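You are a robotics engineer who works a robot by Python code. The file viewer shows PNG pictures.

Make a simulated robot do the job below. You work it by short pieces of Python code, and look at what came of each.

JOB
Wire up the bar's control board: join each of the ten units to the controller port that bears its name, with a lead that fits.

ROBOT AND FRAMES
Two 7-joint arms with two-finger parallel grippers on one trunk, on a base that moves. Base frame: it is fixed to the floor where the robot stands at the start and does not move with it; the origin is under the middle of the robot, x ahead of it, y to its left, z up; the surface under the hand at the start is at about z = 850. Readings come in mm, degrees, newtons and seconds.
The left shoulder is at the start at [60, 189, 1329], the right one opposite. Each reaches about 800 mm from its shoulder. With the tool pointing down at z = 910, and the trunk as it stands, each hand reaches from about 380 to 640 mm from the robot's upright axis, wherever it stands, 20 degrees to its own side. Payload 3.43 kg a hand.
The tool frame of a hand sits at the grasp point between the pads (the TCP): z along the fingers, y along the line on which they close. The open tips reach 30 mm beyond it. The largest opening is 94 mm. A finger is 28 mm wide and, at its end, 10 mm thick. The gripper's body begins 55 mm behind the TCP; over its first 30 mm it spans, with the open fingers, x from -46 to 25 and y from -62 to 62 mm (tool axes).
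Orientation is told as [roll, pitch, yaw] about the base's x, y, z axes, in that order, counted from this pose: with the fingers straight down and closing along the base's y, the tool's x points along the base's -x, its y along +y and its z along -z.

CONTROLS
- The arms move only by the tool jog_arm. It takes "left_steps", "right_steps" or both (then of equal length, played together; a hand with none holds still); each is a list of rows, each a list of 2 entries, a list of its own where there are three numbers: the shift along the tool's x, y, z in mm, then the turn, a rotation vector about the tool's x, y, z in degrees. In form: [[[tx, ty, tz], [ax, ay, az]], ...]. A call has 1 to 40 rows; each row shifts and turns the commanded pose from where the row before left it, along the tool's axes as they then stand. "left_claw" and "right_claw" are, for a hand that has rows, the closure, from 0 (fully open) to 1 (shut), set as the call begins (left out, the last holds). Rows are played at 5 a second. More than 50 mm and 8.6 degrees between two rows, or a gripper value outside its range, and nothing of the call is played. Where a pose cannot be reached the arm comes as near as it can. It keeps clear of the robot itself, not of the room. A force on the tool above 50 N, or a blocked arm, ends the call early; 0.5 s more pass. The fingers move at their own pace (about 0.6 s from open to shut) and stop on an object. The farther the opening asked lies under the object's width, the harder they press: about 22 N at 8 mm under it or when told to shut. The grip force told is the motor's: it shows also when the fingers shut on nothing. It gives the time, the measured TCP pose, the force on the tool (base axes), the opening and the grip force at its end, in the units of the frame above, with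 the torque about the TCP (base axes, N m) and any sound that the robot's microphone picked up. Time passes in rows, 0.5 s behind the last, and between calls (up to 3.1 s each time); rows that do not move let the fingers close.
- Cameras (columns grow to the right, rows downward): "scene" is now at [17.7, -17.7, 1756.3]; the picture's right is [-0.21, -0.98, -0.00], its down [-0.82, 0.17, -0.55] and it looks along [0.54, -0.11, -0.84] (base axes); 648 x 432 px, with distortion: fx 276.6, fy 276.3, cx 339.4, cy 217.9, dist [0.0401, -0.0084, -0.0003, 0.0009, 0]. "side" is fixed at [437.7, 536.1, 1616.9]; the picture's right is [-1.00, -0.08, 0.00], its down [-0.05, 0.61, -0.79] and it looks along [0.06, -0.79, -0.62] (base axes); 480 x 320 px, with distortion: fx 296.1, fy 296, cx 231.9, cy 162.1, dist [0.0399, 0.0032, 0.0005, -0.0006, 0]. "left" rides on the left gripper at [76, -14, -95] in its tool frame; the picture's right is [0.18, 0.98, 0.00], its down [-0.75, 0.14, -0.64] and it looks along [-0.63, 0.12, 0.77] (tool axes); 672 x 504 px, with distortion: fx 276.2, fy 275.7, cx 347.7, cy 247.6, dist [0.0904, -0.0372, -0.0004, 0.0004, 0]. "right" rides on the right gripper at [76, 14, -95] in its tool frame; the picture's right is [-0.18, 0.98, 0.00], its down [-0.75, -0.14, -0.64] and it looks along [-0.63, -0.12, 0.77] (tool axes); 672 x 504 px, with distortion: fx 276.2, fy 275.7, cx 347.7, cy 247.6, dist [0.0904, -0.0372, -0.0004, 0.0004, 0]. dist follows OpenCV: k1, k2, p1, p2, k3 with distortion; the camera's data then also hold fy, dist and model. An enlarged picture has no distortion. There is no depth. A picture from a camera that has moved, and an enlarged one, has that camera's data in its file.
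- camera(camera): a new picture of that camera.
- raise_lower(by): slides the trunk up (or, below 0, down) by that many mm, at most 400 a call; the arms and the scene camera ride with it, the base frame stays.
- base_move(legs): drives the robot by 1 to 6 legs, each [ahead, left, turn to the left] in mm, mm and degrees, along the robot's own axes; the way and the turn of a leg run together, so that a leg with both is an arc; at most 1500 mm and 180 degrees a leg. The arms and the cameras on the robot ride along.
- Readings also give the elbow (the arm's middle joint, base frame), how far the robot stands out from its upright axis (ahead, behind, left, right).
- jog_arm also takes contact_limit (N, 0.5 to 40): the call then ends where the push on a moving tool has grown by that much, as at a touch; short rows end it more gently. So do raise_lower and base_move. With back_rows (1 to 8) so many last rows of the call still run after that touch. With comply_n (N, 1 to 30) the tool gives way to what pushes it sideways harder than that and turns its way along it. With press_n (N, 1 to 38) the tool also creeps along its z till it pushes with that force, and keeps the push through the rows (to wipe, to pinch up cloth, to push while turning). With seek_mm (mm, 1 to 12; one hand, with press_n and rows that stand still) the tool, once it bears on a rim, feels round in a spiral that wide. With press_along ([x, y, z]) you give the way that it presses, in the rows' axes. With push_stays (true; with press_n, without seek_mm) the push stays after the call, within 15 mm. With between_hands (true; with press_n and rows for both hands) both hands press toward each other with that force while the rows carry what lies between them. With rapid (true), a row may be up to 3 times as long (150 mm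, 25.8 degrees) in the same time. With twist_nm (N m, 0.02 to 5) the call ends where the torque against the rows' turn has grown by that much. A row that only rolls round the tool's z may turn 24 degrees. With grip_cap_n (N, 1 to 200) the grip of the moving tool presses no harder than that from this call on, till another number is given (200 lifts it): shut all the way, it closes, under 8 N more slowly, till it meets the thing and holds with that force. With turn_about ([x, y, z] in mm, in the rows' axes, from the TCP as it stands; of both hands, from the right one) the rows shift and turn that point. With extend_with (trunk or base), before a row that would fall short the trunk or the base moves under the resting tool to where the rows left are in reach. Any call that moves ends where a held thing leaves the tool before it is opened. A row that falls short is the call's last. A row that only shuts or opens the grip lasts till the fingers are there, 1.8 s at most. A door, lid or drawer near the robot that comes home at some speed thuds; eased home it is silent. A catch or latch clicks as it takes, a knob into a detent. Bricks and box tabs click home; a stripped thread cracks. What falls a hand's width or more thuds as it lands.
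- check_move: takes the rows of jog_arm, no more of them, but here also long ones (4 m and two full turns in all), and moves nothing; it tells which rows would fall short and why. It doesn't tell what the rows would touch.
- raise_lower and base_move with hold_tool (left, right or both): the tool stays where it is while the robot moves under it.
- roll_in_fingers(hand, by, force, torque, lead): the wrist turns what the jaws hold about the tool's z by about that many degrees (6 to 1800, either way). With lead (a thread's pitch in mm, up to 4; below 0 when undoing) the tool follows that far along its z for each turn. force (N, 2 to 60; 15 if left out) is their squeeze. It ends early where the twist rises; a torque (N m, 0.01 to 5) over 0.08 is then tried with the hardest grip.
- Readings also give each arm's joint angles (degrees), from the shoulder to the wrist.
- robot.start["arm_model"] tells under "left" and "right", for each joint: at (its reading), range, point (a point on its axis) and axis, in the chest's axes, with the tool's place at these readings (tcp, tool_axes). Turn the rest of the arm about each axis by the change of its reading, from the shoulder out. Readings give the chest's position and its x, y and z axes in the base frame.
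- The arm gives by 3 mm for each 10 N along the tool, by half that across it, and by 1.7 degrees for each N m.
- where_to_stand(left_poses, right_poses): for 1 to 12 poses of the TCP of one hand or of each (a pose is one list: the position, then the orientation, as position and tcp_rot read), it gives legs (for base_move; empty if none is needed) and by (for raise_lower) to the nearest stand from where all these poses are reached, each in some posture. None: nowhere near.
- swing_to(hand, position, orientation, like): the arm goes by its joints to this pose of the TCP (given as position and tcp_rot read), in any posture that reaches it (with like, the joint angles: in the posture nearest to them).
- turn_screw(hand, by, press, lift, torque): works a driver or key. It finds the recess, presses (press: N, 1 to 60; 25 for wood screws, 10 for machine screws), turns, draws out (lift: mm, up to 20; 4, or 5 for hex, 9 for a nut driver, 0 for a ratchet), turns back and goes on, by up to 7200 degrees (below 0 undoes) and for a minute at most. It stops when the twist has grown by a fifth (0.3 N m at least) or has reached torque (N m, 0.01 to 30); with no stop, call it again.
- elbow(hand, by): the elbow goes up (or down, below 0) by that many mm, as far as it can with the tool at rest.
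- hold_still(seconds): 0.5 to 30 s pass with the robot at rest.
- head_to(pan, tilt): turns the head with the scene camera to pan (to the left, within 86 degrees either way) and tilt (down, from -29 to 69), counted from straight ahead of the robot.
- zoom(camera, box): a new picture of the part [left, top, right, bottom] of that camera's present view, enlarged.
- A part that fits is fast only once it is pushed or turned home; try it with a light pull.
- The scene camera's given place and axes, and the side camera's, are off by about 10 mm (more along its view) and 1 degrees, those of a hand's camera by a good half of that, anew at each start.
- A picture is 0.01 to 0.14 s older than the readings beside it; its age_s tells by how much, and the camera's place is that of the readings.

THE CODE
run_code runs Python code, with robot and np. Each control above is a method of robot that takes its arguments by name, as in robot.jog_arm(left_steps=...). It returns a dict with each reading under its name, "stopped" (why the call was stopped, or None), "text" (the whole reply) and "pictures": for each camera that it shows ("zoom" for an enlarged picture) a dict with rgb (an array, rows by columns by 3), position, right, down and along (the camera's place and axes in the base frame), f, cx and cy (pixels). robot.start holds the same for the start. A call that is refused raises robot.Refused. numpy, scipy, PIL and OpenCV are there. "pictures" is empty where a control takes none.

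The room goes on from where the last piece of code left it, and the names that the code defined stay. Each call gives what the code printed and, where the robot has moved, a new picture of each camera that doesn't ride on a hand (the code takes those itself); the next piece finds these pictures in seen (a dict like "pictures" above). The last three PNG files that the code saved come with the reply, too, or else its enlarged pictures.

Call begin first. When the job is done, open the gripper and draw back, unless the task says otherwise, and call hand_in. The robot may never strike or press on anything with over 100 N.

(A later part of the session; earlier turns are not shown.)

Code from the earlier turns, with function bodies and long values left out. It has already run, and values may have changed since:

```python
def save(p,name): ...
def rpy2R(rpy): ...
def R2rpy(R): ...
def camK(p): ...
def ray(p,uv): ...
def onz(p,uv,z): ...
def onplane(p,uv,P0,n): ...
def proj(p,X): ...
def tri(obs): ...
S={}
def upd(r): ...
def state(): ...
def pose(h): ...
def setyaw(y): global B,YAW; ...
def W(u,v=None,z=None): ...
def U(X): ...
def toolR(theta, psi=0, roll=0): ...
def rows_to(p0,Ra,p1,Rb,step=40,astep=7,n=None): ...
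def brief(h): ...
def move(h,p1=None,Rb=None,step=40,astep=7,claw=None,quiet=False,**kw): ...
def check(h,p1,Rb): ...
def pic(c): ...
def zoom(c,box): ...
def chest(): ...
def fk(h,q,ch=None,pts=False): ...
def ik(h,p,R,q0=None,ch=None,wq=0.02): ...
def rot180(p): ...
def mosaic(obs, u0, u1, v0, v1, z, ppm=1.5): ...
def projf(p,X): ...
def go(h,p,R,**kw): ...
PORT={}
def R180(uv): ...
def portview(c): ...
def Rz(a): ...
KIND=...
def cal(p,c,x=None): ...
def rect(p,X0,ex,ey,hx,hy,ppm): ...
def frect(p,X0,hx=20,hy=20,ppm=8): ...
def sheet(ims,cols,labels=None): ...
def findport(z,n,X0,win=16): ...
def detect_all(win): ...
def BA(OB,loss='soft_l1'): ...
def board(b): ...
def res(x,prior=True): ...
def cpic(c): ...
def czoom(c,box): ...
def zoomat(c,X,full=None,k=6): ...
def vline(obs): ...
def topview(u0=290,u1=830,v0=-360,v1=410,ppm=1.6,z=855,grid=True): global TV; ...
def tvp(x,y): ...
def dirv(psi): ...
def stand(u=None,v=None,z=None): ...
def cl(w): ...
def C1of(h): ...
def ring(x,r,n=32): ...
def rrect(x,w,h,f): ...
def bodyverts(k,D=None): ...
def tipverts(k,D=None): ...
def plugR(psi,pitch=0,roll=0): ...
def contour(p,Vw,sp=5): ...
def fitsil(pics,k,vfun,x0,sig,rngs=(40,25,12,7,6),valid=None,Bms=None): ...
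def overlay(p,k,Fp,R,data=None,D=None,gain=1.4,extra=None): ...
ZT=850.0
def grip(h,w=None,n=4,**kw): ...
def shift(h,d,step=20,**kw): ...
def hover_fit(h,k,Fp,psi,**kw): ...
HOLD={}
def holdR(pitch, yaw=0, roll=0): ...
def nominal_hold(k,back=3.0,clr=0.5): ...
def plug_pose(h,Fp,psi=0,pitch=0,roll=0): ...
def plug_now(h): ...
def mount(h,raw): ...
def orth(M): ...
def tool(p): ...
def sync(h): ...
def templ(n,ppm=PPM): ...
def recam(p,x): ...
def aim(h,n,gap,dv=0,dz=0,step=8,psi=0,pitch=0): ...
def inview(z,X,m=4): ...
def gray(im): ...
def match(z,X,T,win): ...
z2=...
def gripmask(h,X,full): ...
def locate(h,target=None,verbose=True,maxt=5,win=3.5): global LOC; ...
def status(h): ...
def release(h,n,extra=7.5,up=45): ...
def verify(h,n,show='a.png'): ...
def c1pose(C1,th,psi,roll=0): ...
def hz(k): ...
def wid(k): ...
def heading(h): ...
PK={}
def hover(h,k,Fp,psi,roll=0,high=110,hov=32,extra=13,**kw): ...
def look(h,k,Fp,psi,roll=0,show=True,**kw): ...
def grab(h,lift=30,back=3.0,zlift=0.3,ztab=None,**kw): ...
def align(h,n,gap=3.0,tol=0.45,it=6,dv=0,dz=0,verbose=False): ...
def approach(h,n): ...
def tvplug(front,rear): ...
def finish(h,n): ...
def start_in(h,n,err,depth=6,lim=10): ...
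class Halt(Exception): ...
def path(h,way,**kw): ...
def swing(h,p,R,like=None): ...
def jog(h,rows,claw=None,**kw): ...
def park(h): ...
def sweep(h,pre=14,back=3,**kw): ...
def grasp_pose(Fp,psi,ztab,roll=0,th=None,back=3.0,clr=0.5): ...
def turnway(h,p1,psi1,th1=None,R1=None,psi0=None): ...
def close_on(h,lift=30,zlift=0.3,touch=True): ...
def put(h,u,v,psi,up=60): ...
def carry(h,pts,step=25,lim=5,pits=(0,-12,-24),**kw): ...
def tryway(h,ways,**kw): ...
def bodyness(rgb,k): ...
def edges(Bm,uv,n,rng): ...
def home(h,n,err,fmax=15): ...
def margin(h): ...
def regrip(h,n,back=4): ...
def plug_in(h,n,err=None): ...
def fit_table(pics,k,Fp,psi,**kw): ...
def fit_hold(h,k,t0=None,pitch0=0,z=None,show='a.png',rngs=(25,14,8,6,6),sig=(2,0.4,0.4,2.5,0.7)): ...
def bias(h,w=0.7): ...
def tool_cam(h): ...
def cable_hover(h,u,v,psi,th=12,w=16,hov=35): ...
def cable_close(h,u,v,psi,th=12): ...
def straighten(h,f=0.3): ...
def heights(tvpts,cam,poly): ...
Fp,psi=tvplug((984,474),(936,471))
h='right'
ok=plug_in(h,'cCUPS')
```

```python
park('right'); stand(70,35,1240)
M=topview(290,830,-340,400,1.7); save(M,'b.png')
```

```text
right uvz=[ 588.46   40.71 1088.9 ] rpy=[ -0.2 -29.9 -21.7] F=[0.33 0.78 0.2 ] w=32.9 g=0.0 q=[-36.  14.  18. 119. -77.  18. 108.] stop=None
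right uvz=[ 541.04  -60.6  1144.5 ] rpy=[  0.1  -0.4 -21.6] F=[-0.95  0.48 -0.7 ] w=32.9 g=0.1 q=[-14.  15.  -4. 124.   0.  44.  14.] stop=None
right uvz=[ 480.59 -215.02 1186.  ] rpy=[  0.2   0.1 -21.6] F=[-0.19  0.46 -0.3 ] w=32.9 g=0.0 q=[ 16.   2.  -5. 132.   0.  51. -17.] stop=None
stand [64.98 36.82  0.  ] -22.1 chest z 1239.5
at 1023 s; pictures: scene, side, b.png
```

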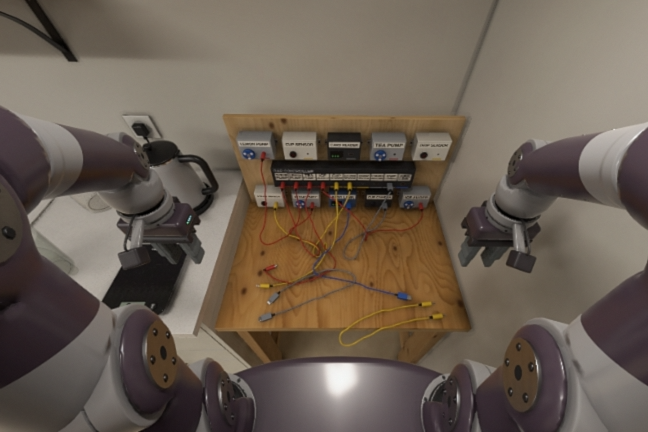

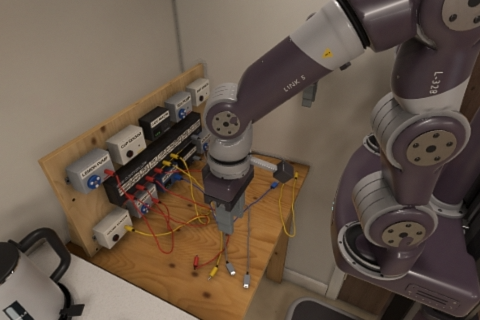

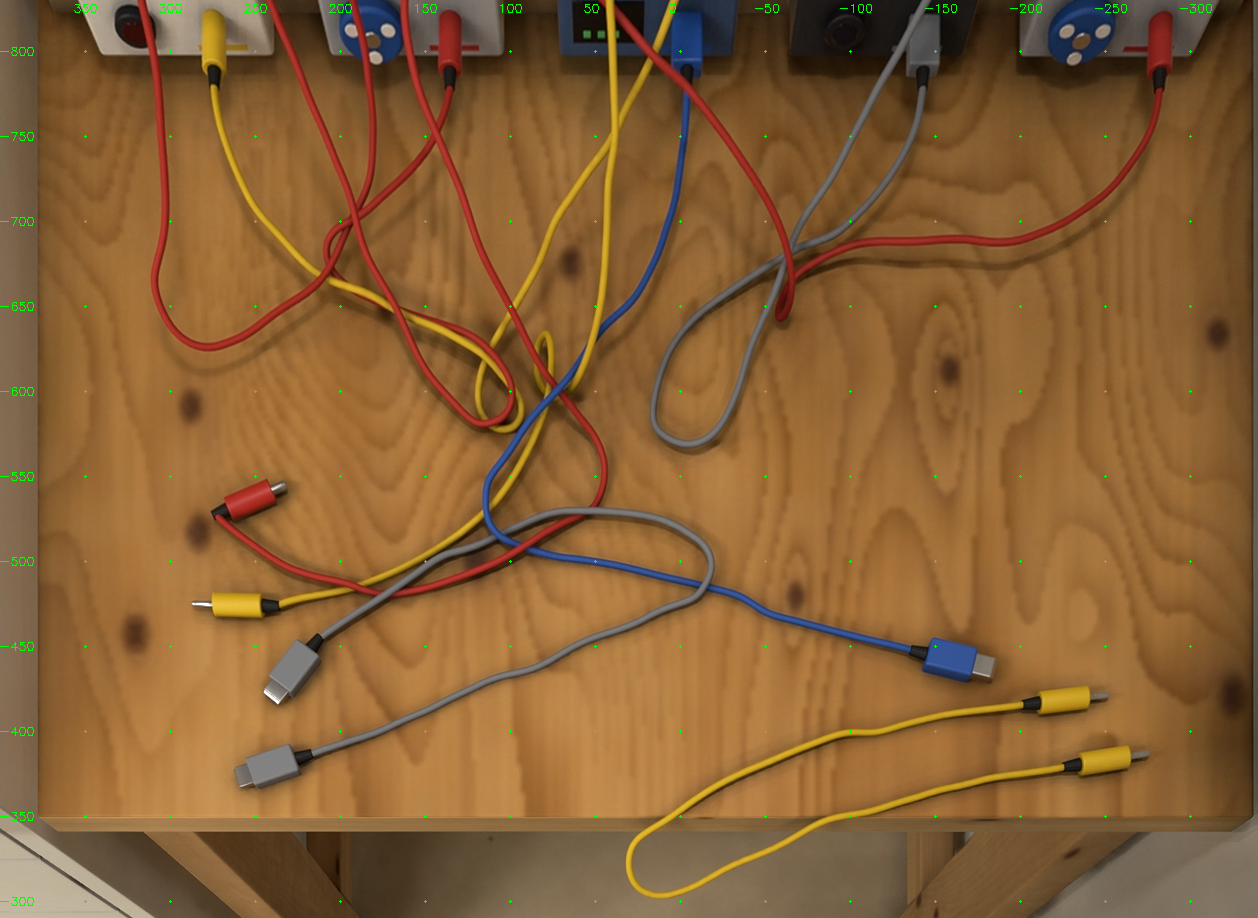

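```python
Fp,psi=tvplug((250,773),(297,761)); print(U(Fp),psi)
h='left'
pg,Rg=grasp_pose(Fp,psi,ZT)
ways=[turnway(h,pg+W(du,0,dz),psi,th1=th)+[(pg+[0,0,70],Rg),(pg+[0,0,32],Rg)] for du,dz,th in((0,120,27),(30,130,15),(60,110,10))]
tryway(h,ways,claw=cl(wid('gry')+9))
print(look(h,'gry',Fp,psi)); print(U(np.array(S['left_elbow'])))
```

```text
[375.29 252.94 855.  ] 104.3227199782035
left uvz=[383.79 225.92 916.8 ] rpy=[  0.  -27.1  82.7] F=[ 0.07  0.35 -0.2 ] w=26.0 g=0.0 q=[-18.  26.  58.  90. -50.  31. 170.] stop=None
fit [375.43 253.05  -0.15 108.95  -0.5 ] {'n': 113, 'tot': 115, 'inl': 106, 'med': 0.26199500431900075}
(array([442.49,  95.8 , 854.8 ]), np.float64(108.95446435158826))
[ 343.3   154.73 1364.4 ]
at 1028 s; pictures: scene, side, a.png
```

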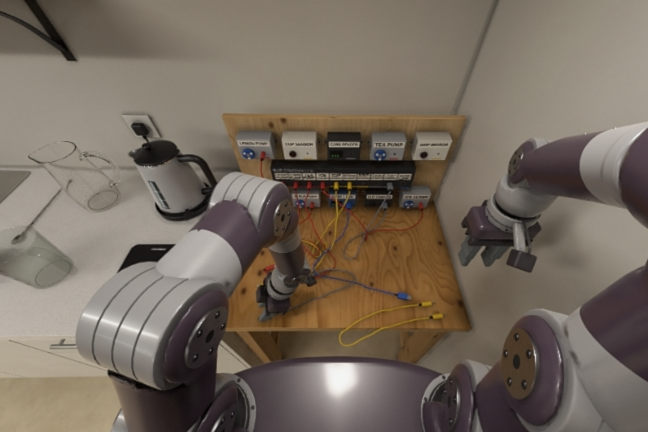

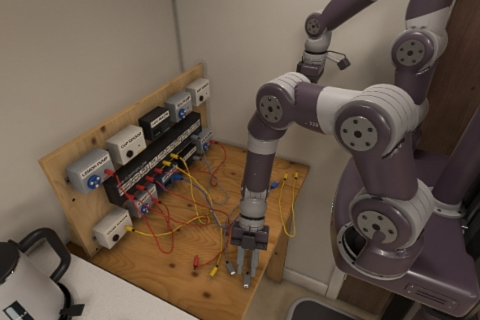

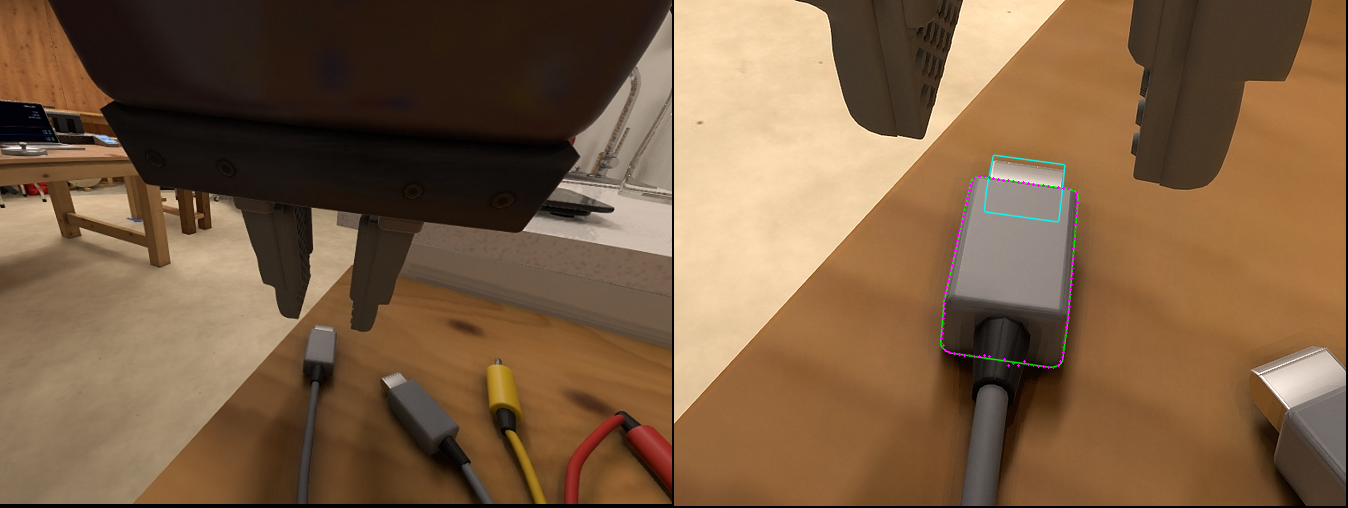

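```python
print(S["left joints allow a turn about the tool's z of"], robot.start['arm_model']['left'].keys() if isinstance(robot.start['arm_model']['left'],dict) else '')
P=PK[h]; pg,Rg=grasp_pose(P['F'],P['psi'],ZT,clr=0,back=3)
p0,Ra=pose(h); rows=rows_to(p0,Ra,pg,Rg,8,3); t=robot.check_move(left_steps=rows)['text']; print(t[:300])
if 'every row' in t:
    ok=grab(h,back=3); print(ok)
    if ok: bias(h); straighten(h)
print(S['left_joint angles'])
```

```text
[360.0, -20.0] dict_keys(['at', 'range', 'point', 'axis', 'slides', 'tcp', 'tool_axes'])
every row is in reach
fit [376.32 250.97  -0.63 109.37  -0.67] {'n': 112, 'tot': 115, 'inl': 102, 'med': 0.48931887192551327}
  >> stopped in row 8 (left hand): touch
touch True [386.84 222.6  850.47]
hold vs nominal (axial,lat,up) [ 4.83 -0.35  0.06] pitch,yaw,roll [ 0.54 -0.79  0.03] {'n': 163, 'tot': 165, 'inl': 145, 'med': 0.34169835805067106}
grip 16.0 21.9 [-0.06  0.95 -0.1 ]
hold vs nominal (axial,lat,up) [ 5.02 -0.34 -0.02] pitch,yaw,roll [-0.33  0.28 -0.36] {'n': 86, 'tot': 164, 'inl': 75, 'med': 0.15478803514677292}
True
hold now [ 4.2  -0.41  0.45] margin 7.239315928488391
[-17.2, 25.7, 60.6, 85.4, -43.1, 32.3, 168.0]
at 1036 s; pictures: scene, side, a.png
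```

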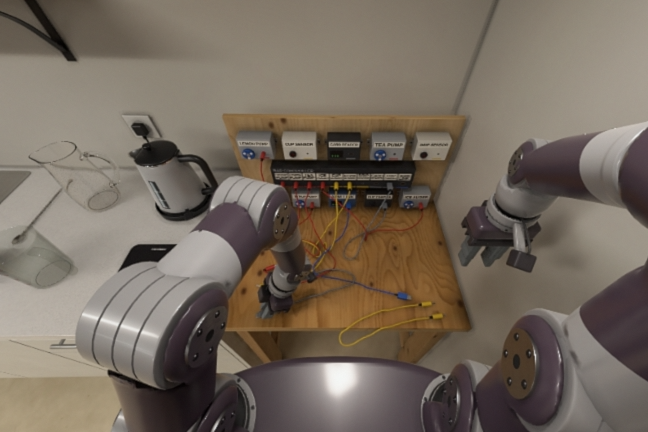

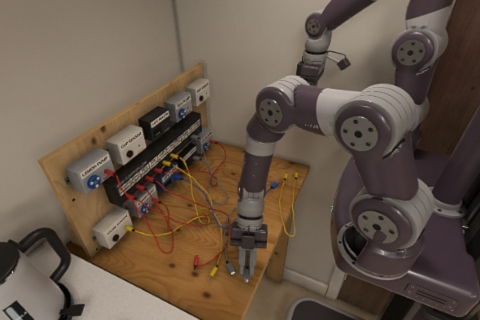

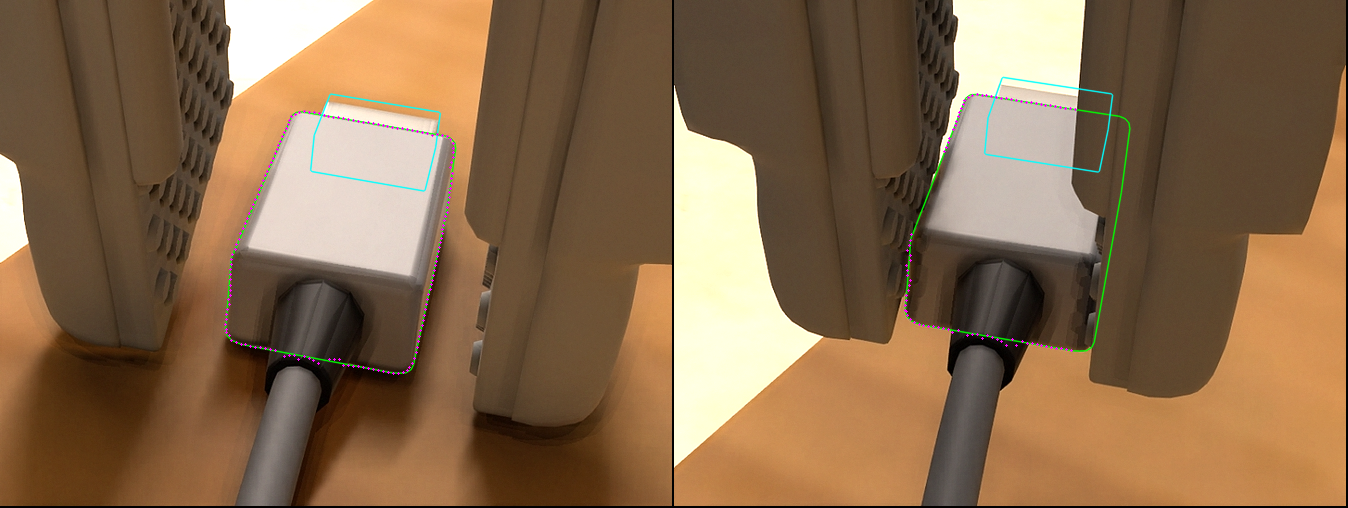

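```python
carry(h,[(400,215,950,90),(450,130,1005,45),(520,30,1030,0)],step=20)
stand(172,28,1215)
full=sync(h); b=zoomat('side',W(560,60,900),k=3); save(sheet([rot180(full),b['rgb']],2),'a.png'); print(U(pose(h)[0]),U(np.array(S['left_elbow'])))
```

```text
left uvz=[ 485.33   28.5  1059.8 ] rpy=[  0.5 -27.3 -22.3] F=[-0.39  0.17  0.4 ] w=16.0 g=22.0 q=[-37.   8.  44.  99. -71.  17. 103.] stop=None
stand [175.16  24.07   0.  ] -21.3 chest z 1216.8
[ 594.59   22.52 1037.06] [ 372.   114.4 1441.8]
at 1052 s; pictures: scene, side, a.png
```

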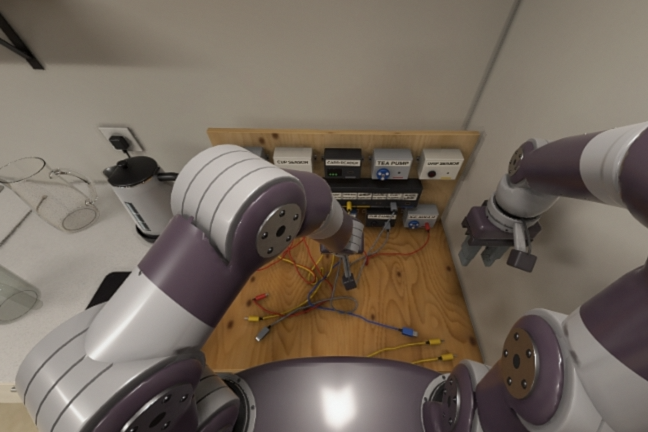

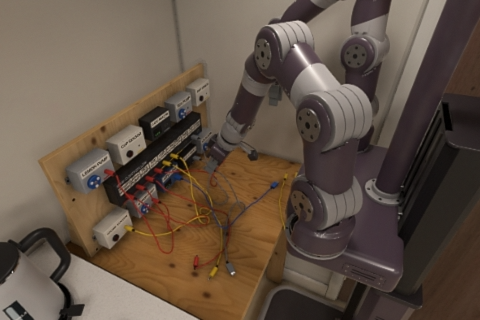

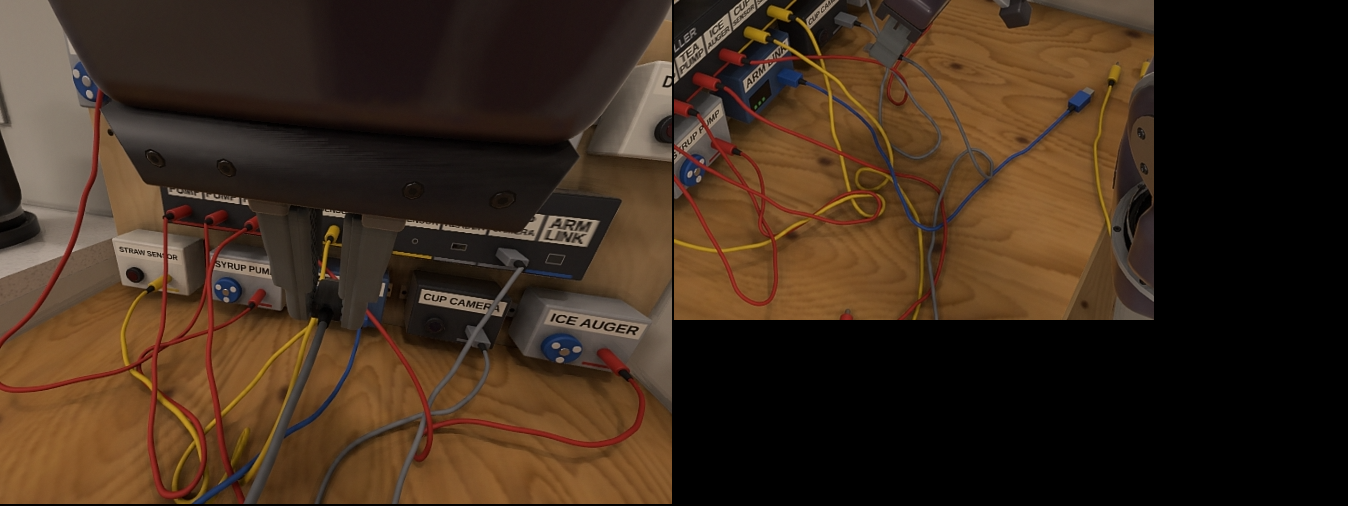

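```python
carry(h,[(670,-80,1015,0),(720,-93,998,0)],step=20)
H0=dict(HOLD[h]); im=fit_hold(h,'gry',t0=HOLD[h]['t'].copy(),pitch0=HOLD[h]['x'][3],show=None,sig=(1.0,0.4,0.4,2.0,0.7)); bias(h); straighten(h); save(im,'c.png')
ok=plug_in(h,'cCARD'); print(ok)
```

```text
left uvz=[ 685.9   -93.32 1027.4 ] rpy=[  0.  -27.6 -21.7] F=[0.04 0.45 0.5 ] w=16.0 g=21.6 q=[-41.  42.  19.  76. -41.  28.  75.] stop=None
hold vs nominal (axial,lat,up) [ 4.35 -0.31  0.4 ] pitch,yaw,roll [-0.11 -0.05  0.43] {'n': 67, 'tot': 165, 'inl': 54, 'med': 0.7510745353702754}
hold now [ 4.04 -0.33  0.57] margin 7.053884562473926
left uvz=[ 719.49  -93.58 1024.5 ] rpy=[ -0.3 -27.4 -22.1] F=[ 0.45  0.5  -0.9 ] w=16.0 g=21.7 q=[-38.  48.  15.  70. -34.  29.  66.] stop=None
loc 193/193/270 rms 0.06 corr [ 0.01 -0.08 -0.11] [-1.02  0.8  -0.1 ] sd [0.02 0.02 0.01] | tip-port [-19.62  -0.52  -0.52] ypr [-0.45  0.24 -0.15]
aligned 5 n 177 sd [0.02 0.02 0.01] [-2.36  0.16  0.21] [ 0.05 -0.32 -0.09]
start [3.27 0.53 0.89] F [-4.77 -1.26  1.  ] stopped False n 175
  push [4.41 0.37 0.88] F [-7.75 -2.45 -0.1 ] snap False
  push [5.64 0.36 0.85] F [-11.51  -0.29   0.8 ] snap False
  >> heard: snap
  push [ 9.47 -0.01  0.63] F [-11.25   0.68  -0.7 ] snap True
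  push [9.51 0.03 0.62] F [-14.08   0.19   0.8 ] snap True
   F [-7.86 -0.55 -2.1 ] T [-0.02  0.26 -0.06] w 16.0 stop False
   F [ 0.19 -0.46 -0.3 ] T [-0.05  0.02  0.02] w 23.8 stop False
seat cCARD [ 0.27 -0.09  0.21 -0.25 -0.4 ] {'n': 115, 'tot': 134, 'inl': 105, 'med': 0.27918958645526243}
True
at 1079 s; pictures: scene, side, c.png, a.png
```

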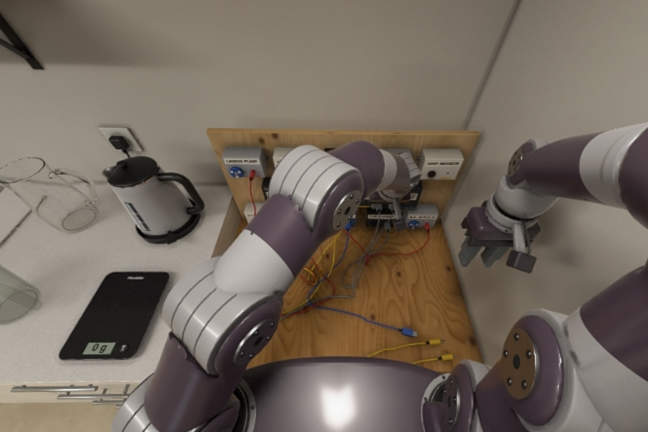

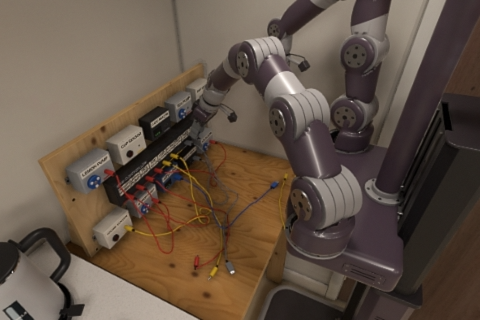

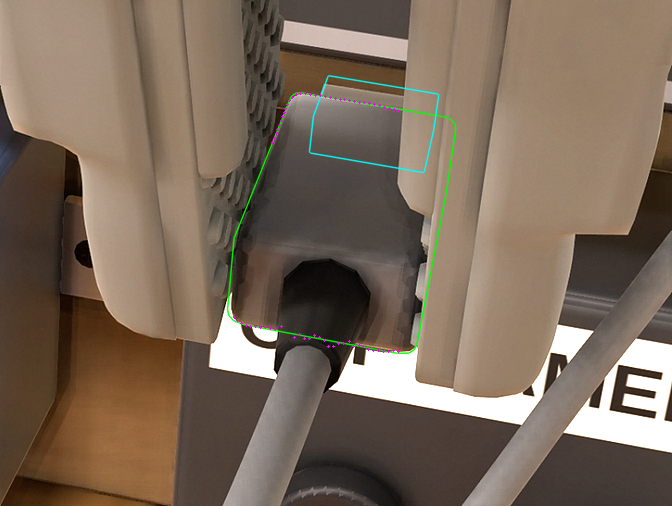

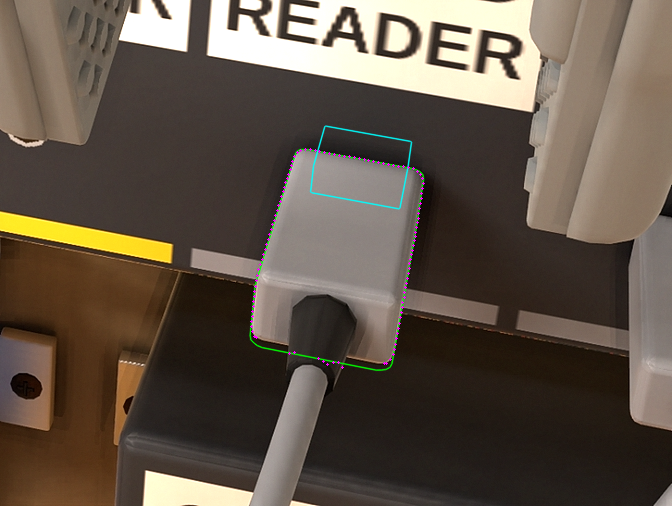

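```python
park('left'); stand(80,35,1240)
M=topview(290,830,-340,400,1.7); save(M,'b.png')
```

```text
left uvz=[ 585.49  101.54 1089.4 ] rpy=[ -0.2 -26.9 -21.8] F=[ 0.44 -1.11  0.4 ] w=37.2 g=0.1 q=[-24.  -2.  38. 113. -58.  12.  78.] stop=None
left uvz=[ 487.13  313.91 1186.1 ] rpy=[  0.   -0.1 -21.7] F=[-0.41  1.56  0.4 ] w=37.2 g=0.1 q=[ 21.  -5.  11. 122.  -0.  52. -21.] stop=None
stand [76.14 37.72  0.  ] -21.8 chest z 1240.0
at 1088 s; pictures: scene, side, b.png
```

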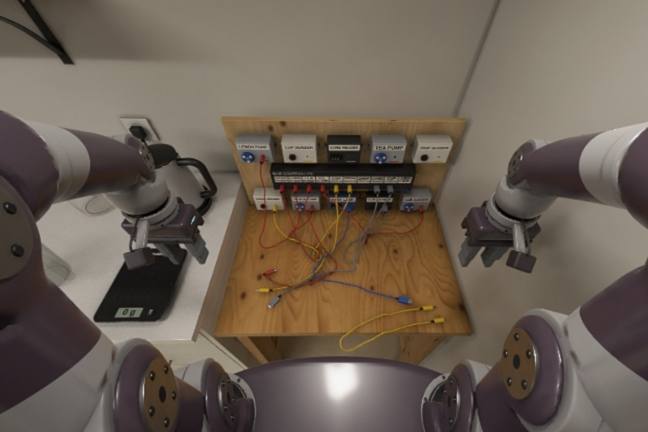

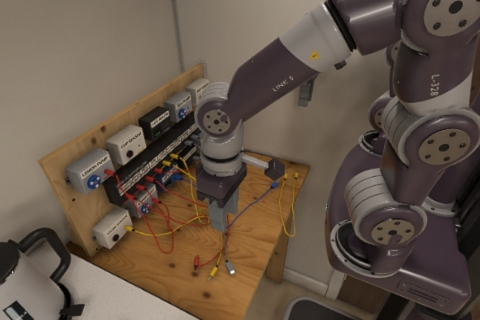

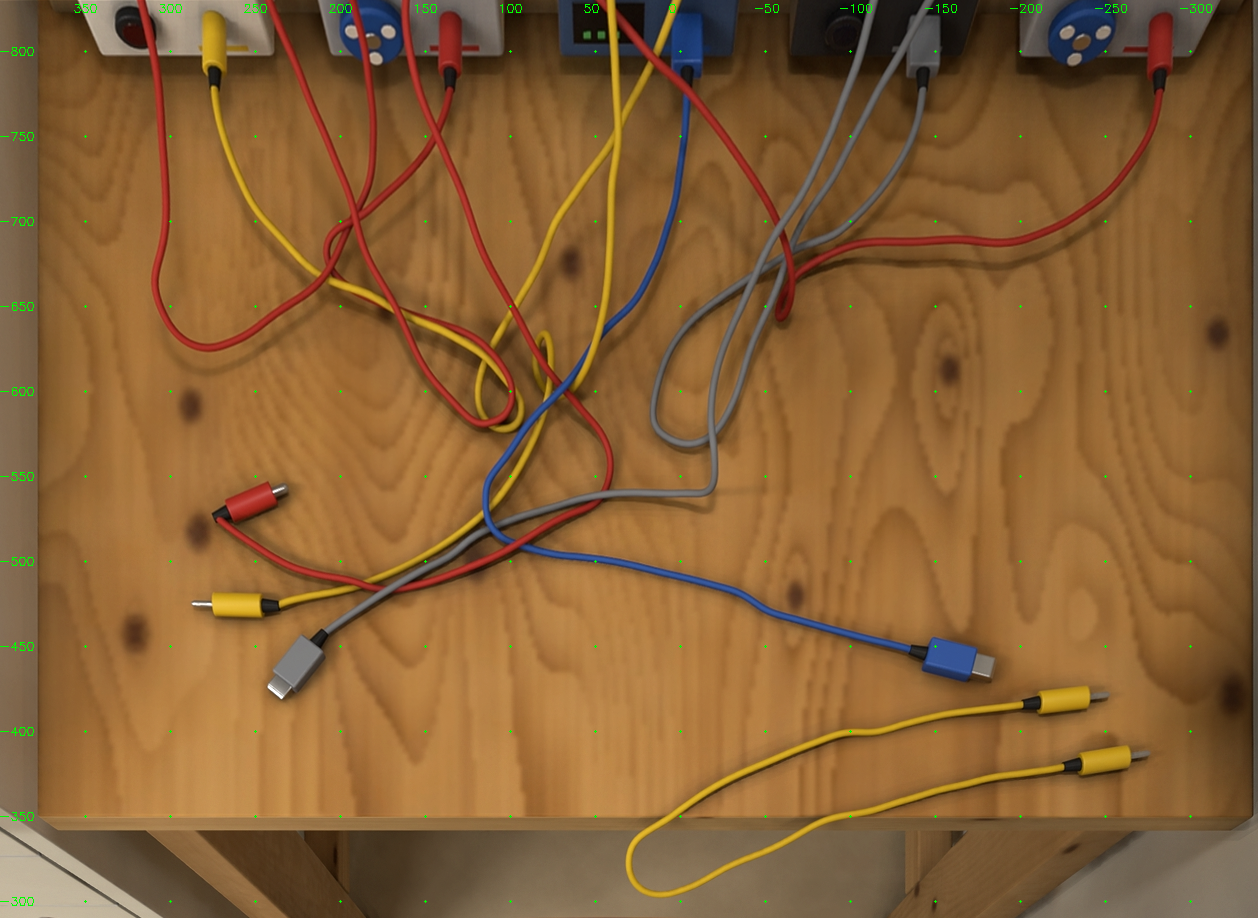

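```python
Fp,psi=tvplug((975,665),(927,655)); print(U(Fp),psi)
h='right'
pg,Rg=grasp_pose(Fp,psi,ZT)
ways=[turnway(h,pg+W(du,0,dz),psi,th1=th)+[(pg+[0,0,70],Rg),(pg+[0,0,32],Rg)] for du,dz,th in((0,120,27),(30,130,15),(60,110,10))]
tryway(h,ways,claw=cl(wid('blu')+9))
print(look(h,'blu',Fp,psi)); print(U(np.array(S['right_elbow'])))
```

```text
[ 438.82 -173.53  855.  ] -101.76828893202062
right uvz=[ 446.15 -146.29  914.3 ] rpy=[   0.1  -27.1 -124. ] F=[-0.58  0.09 -0.5 ] w=26.0 g=0.0 q=[-16.  38.  41.  92. -48.  33. 164.] stop=None
fit [ 438.3  -171.41   -0.06 -104.39   -2.18] {'n': 115, 'tot': 115, 'inl': 105, 'med': 0.4711411117534881}
(array([ 343.49, -321.71,  855.89]), np.float64(-104.39102188461858))
[ 388.93  -77.4  1357.2 ]
at 1092 s; pictures: scene, side, a.png
```

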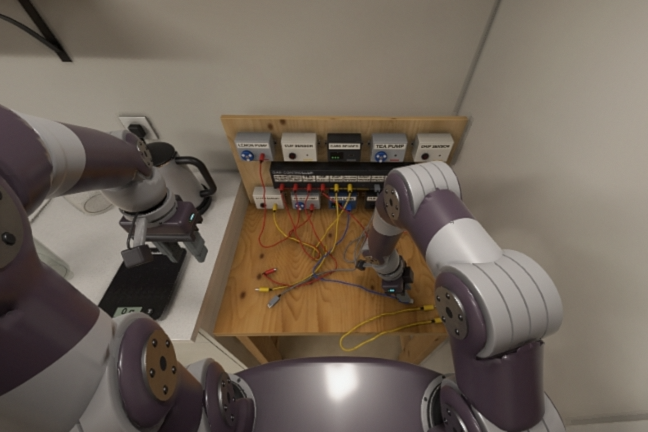

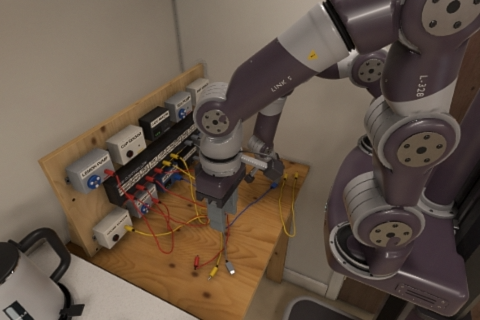

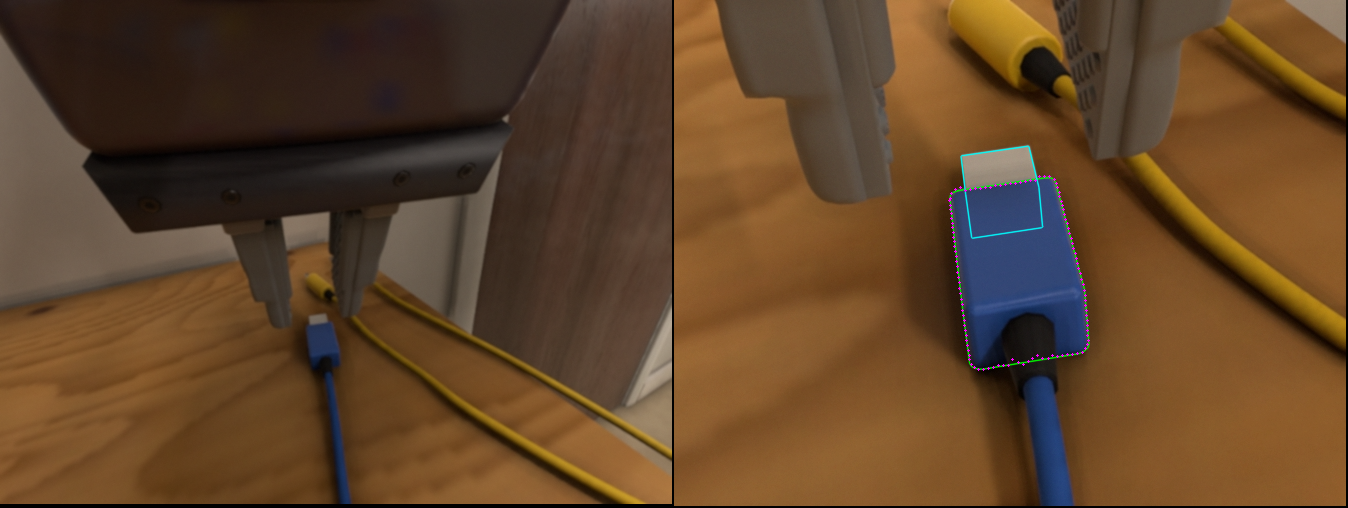

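```python
ok=grab(h,back=3); print(ok)
if ok: bias(h); straighten(h)
```

```text
fit [ 438.6  -171.29    0.15 -104.44   -1.88] {'n': 110, 'tot': 113, 'inl': 104, 'med': 0.45547061243645914}
  >> stopped in row 8 (right hand): touch
touch True [ 445.12 -144.71  849.75]
hold vs nominal (axial,lat,up) [0.01 0.09 0.4 ] pitch,yaw,roll [-1.22 -0.19 -0.02] {'n': 169, 'tot': 169, 'inl': 147, 'med': 0.31952525337603926}
grip 15.9 22.5 [ 0.46 -0.35  0.2 ]
hold vs nominal (axial,lat,up) [ 0.51 -0.15  0.48] pitch,yaw,roll [-1.58 -0.07  0.  ] {'n': 60, 'tot': 168, 'inl': 53, 'med': 0.1777264444146904}
True
hold now [ 0.17 -0.13  0.67] margin 3.3509512640734322
at 1100 s; pictures: scene, side, a.png
```

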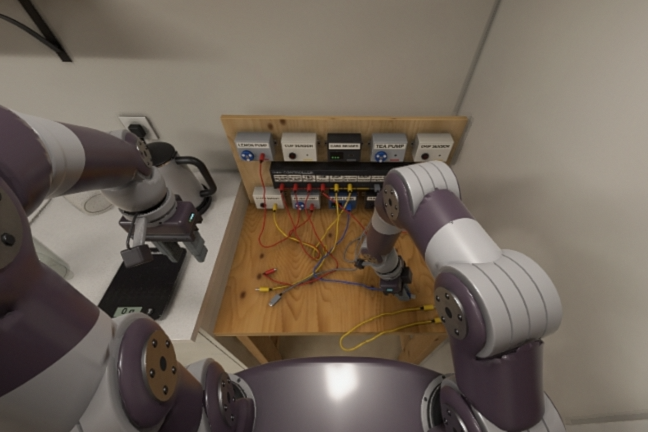

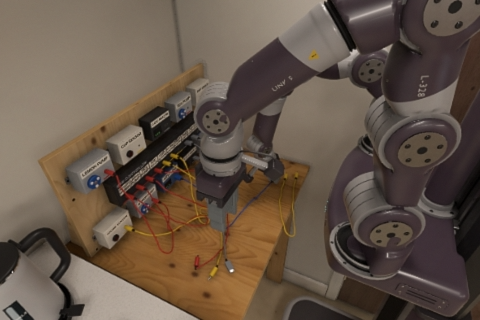

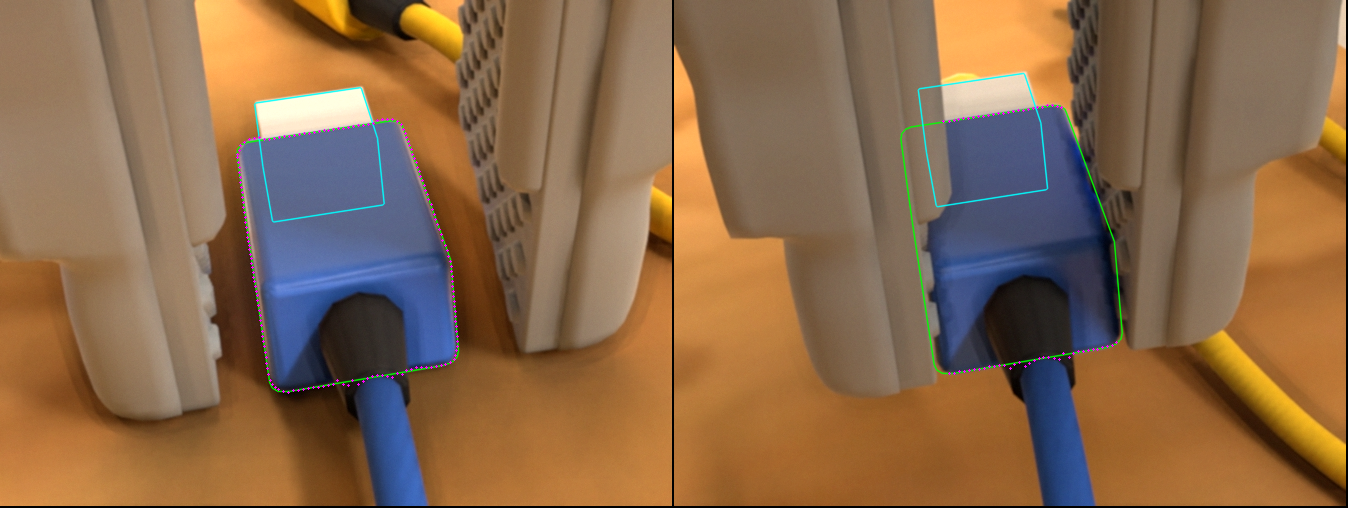

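```python
carry(h,[(470,-130,930,-70),(500,-90,1015,-10)],step=20)
stand(160,40,1215)
carry(h,[(660,-150,1010,0),(718,-183,998,0)],step=12,lim=4)
full=sync(h); b=zoomat('side',W(580,60,880),k=3); c=zoomat('scene',W(560,100,860),k=3.5); save(sheet([b['rgb'],c['rgb']],2),'a.png'); print(U(S['right_force']))
```

```text
right uvz=[ 470.05  -85.6  1039.4 ] rpy=[ -0.4 -28.9 -31.9] F=[-0.93  0.17 -0.2 ] w=15.9 g=21.8 q=[ -20.   -6.   57.  110. -114.   16.  142.] stop=None
stand [163.73  38.13   0.  ] -22.0 chest z 1215.1
right uvz=[ 687.63 -185.01 1022.7 ] rpy=[ -0.2 -28.9 -21.7] F=[-0.13 -0.48  0.7 ] w=15.9 g=22.1 q=[   5.   15.   45.   89. -129.   -3.  124.] stop=None
[-0.13 -0.48  0.7 ]
at 1117 s; pictures: scene, side, a.png
```

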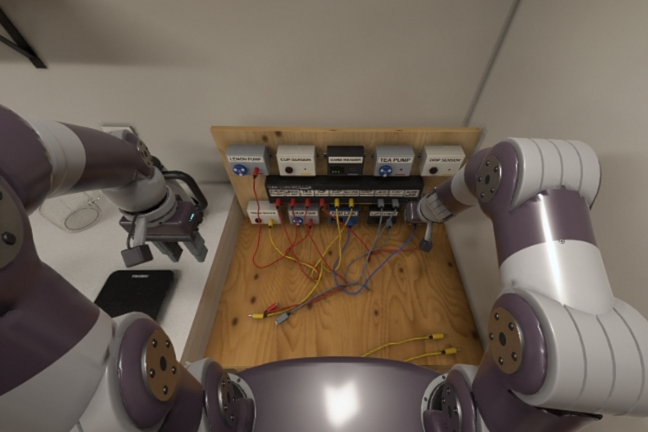

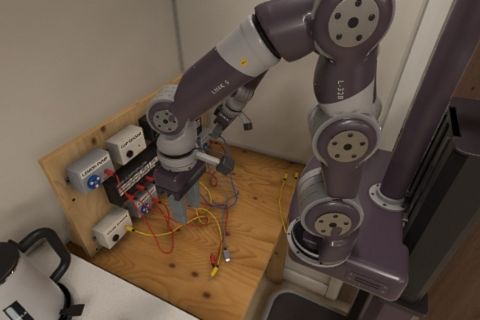

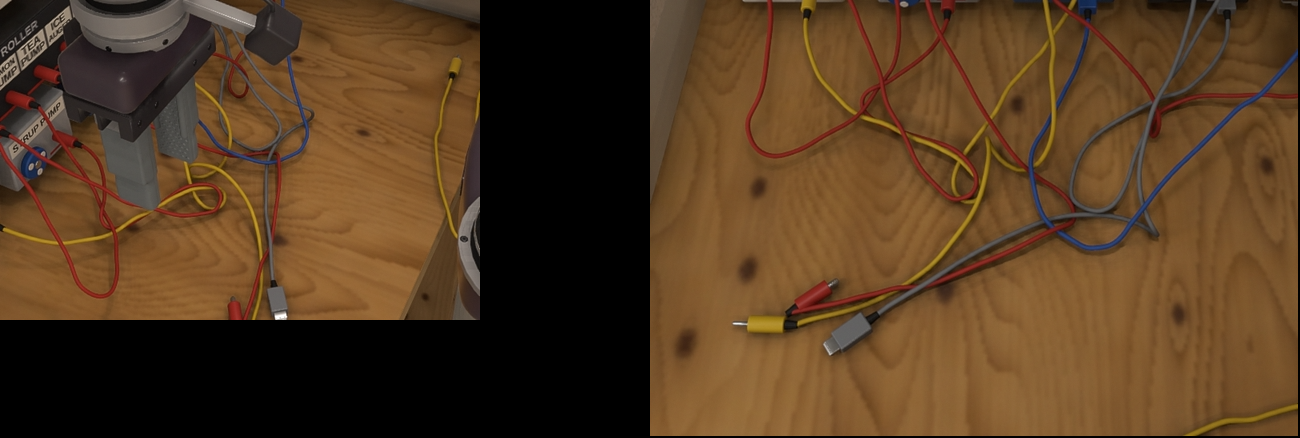

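```python
e=U(np.array(S['right_elbow'])); print(e)
if e[1]>-255:
    ok=plug_in(h,'cARM'); print(ok)
print(U(np.array(S['right_elbow'])))
```

```text
[ 418.9  -168.91 1417.4 ]
right uvz=[ 721.85 -181.47 1022.6 ] rpy=[ -0.2 -28.7 -21.7] F=[-0.3   1.28  0.3 ] w=15.9 g=21.8 q=[   4.   32.   21.   96. -133.   -3.  129.] stop=None
loc 126/126/177 rms 0.07 corr [ 0.06  0.1  -0.03] [0.24 0.86 0.59] sd [0.04 0.02 0.02] | tip-port [-18.36   1.85   1.07] ypr [-0.03  0.16 -0.06]
aligned 1 n 112 sd [0.04 0.02 0.02] [-3.29  0.28 -0.03] [ 0.04 -0.33  0.23]
start [ 3.8   0.16 -0.65] F [-4.77  0.36 -0.2 ] stopped False n 123
  push [ 5.46  0.22 -0.63] F [-9.27  0.82  1.3 ] snap False
  >> heard: snap
  push [ 9.17  0.14 -0.55] F [-10.16   0.9    4.6 ] snap True
  push [10.07  0.14 -0.47] F [-10.32   1.05   0.9 ] snap True
  push [10.32  0.13 -0.48] F [-11.62  -0.01   1.1 ] snap True
   F [-9.88  1.01  1.3 ] T [ 0.01  0.27 -0.02] w 15.9 stop False
   F [ 0.39 -0.17  0.8 ] T [ 0.04 -0.03  0.02] w 23.8 stop False
seat cARM [-1.22 -0.01  0.49  0.03  1.  ] {'n': 132, 'tot': 138, 'inl': 123, 'med': 0.4528991886507756}
True
[ 439.29 -169.28 1455.2 ]
at 1135 s; pictures: scene, side, a.png
```

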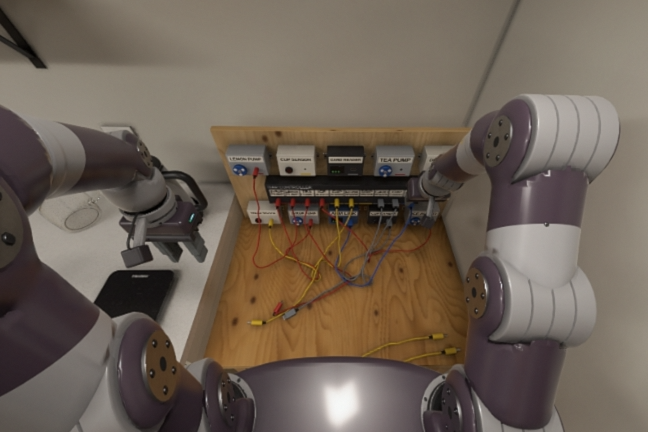

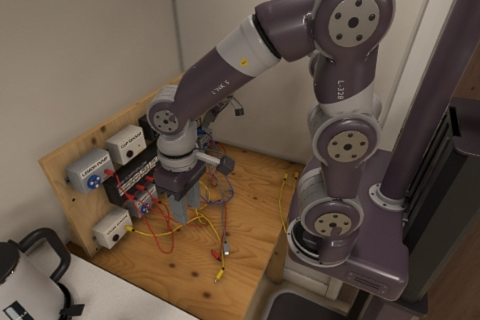

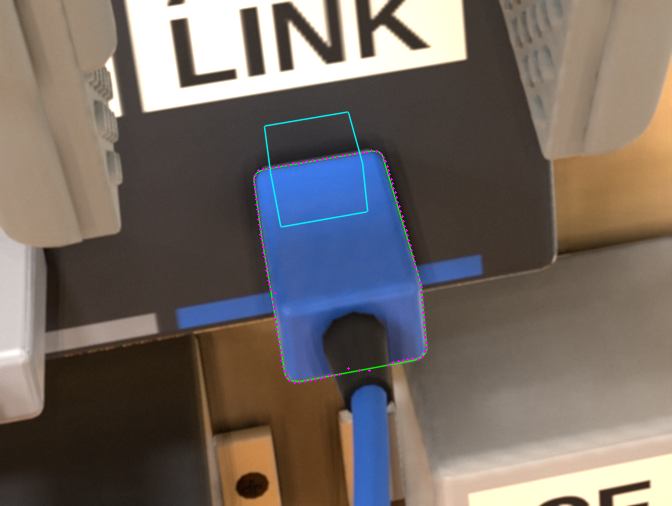

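```python
def seatview(h,n):
    locate(h,n,verbose=False); x=LOC['x']; print('n',LOC['n'],'cam',U(LOC['full']['position']-PORT[n]))
    return recam(zoomat(h,PORT[n]+W(-14,0,0),k=6),x)
def seatfit(zs,n,sig=[3,1,1,3,3]):
    k=KIND[n[1:]]
    def vf(y): return bodyverts(k)@plugR(y[3],y[4]).T+PORT[n]+W(y[:3])
    y,info=fitsil(zs,k,vf,[0,0,0,0,0],sig,rngs=(20,10,6,6))
    print('seat',n,y,{a:b for a,b in info.items() if a!='data'})
    return [overlay(z,k,PORT[n]+W(y[:3]),plugR(y[3],y[4]),d,gain=1.6) for z,d in zip(zs,info['data'])]
z1=seatview(h,'cARM')
p,R=pose(h); print(U(p))
path(h,[(W(690,-120,1075),toolR(12,-35))],step=15,contact_limit=5); z2=seatview(h,'cARM')
save(sheet(seatfit([z1,z2],'cARM'),2),'a.png')
```

```text
n 164 cam [-184.98   12.05  131.05]
[ 717.78 -180.07 1070.64]
CHECK: right hand would fall short: row 1, 2, 3, 4, 5, 6, 7 (row 1: joint 5 at its end (1 is at the shoulder); short by 7.0 mm and 4.0 degrees; another posture of the arm reaches the last pose; with extend_with the robot looks for a place from which the rows are in reach)
Traceback (most recent call last):
  File "code145", line 12, in <module>
    path(h,[(W(690,-120,1075),toolR(12,-35))],step=15,contact_limit=5); z2=seatview(h,'cARM')
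    ~~~~^^^^^^^^^^^^^^^^^^^^^^^^^^^^^^^^^^^^^^^^^^^^^^^^^^^^^^^^^^^^^^
  File "code62", line 6, in path
    if not _path(h,way,**kw): raise Halt('path failed')
                              ^^^^^^^^^^^^^^^^^^^^^^^^^
Halt: path failed
at 1135 s; pictures: scene, side, 2897_zoom.png, 2898_zoom.png, 2900_zoom.png
```

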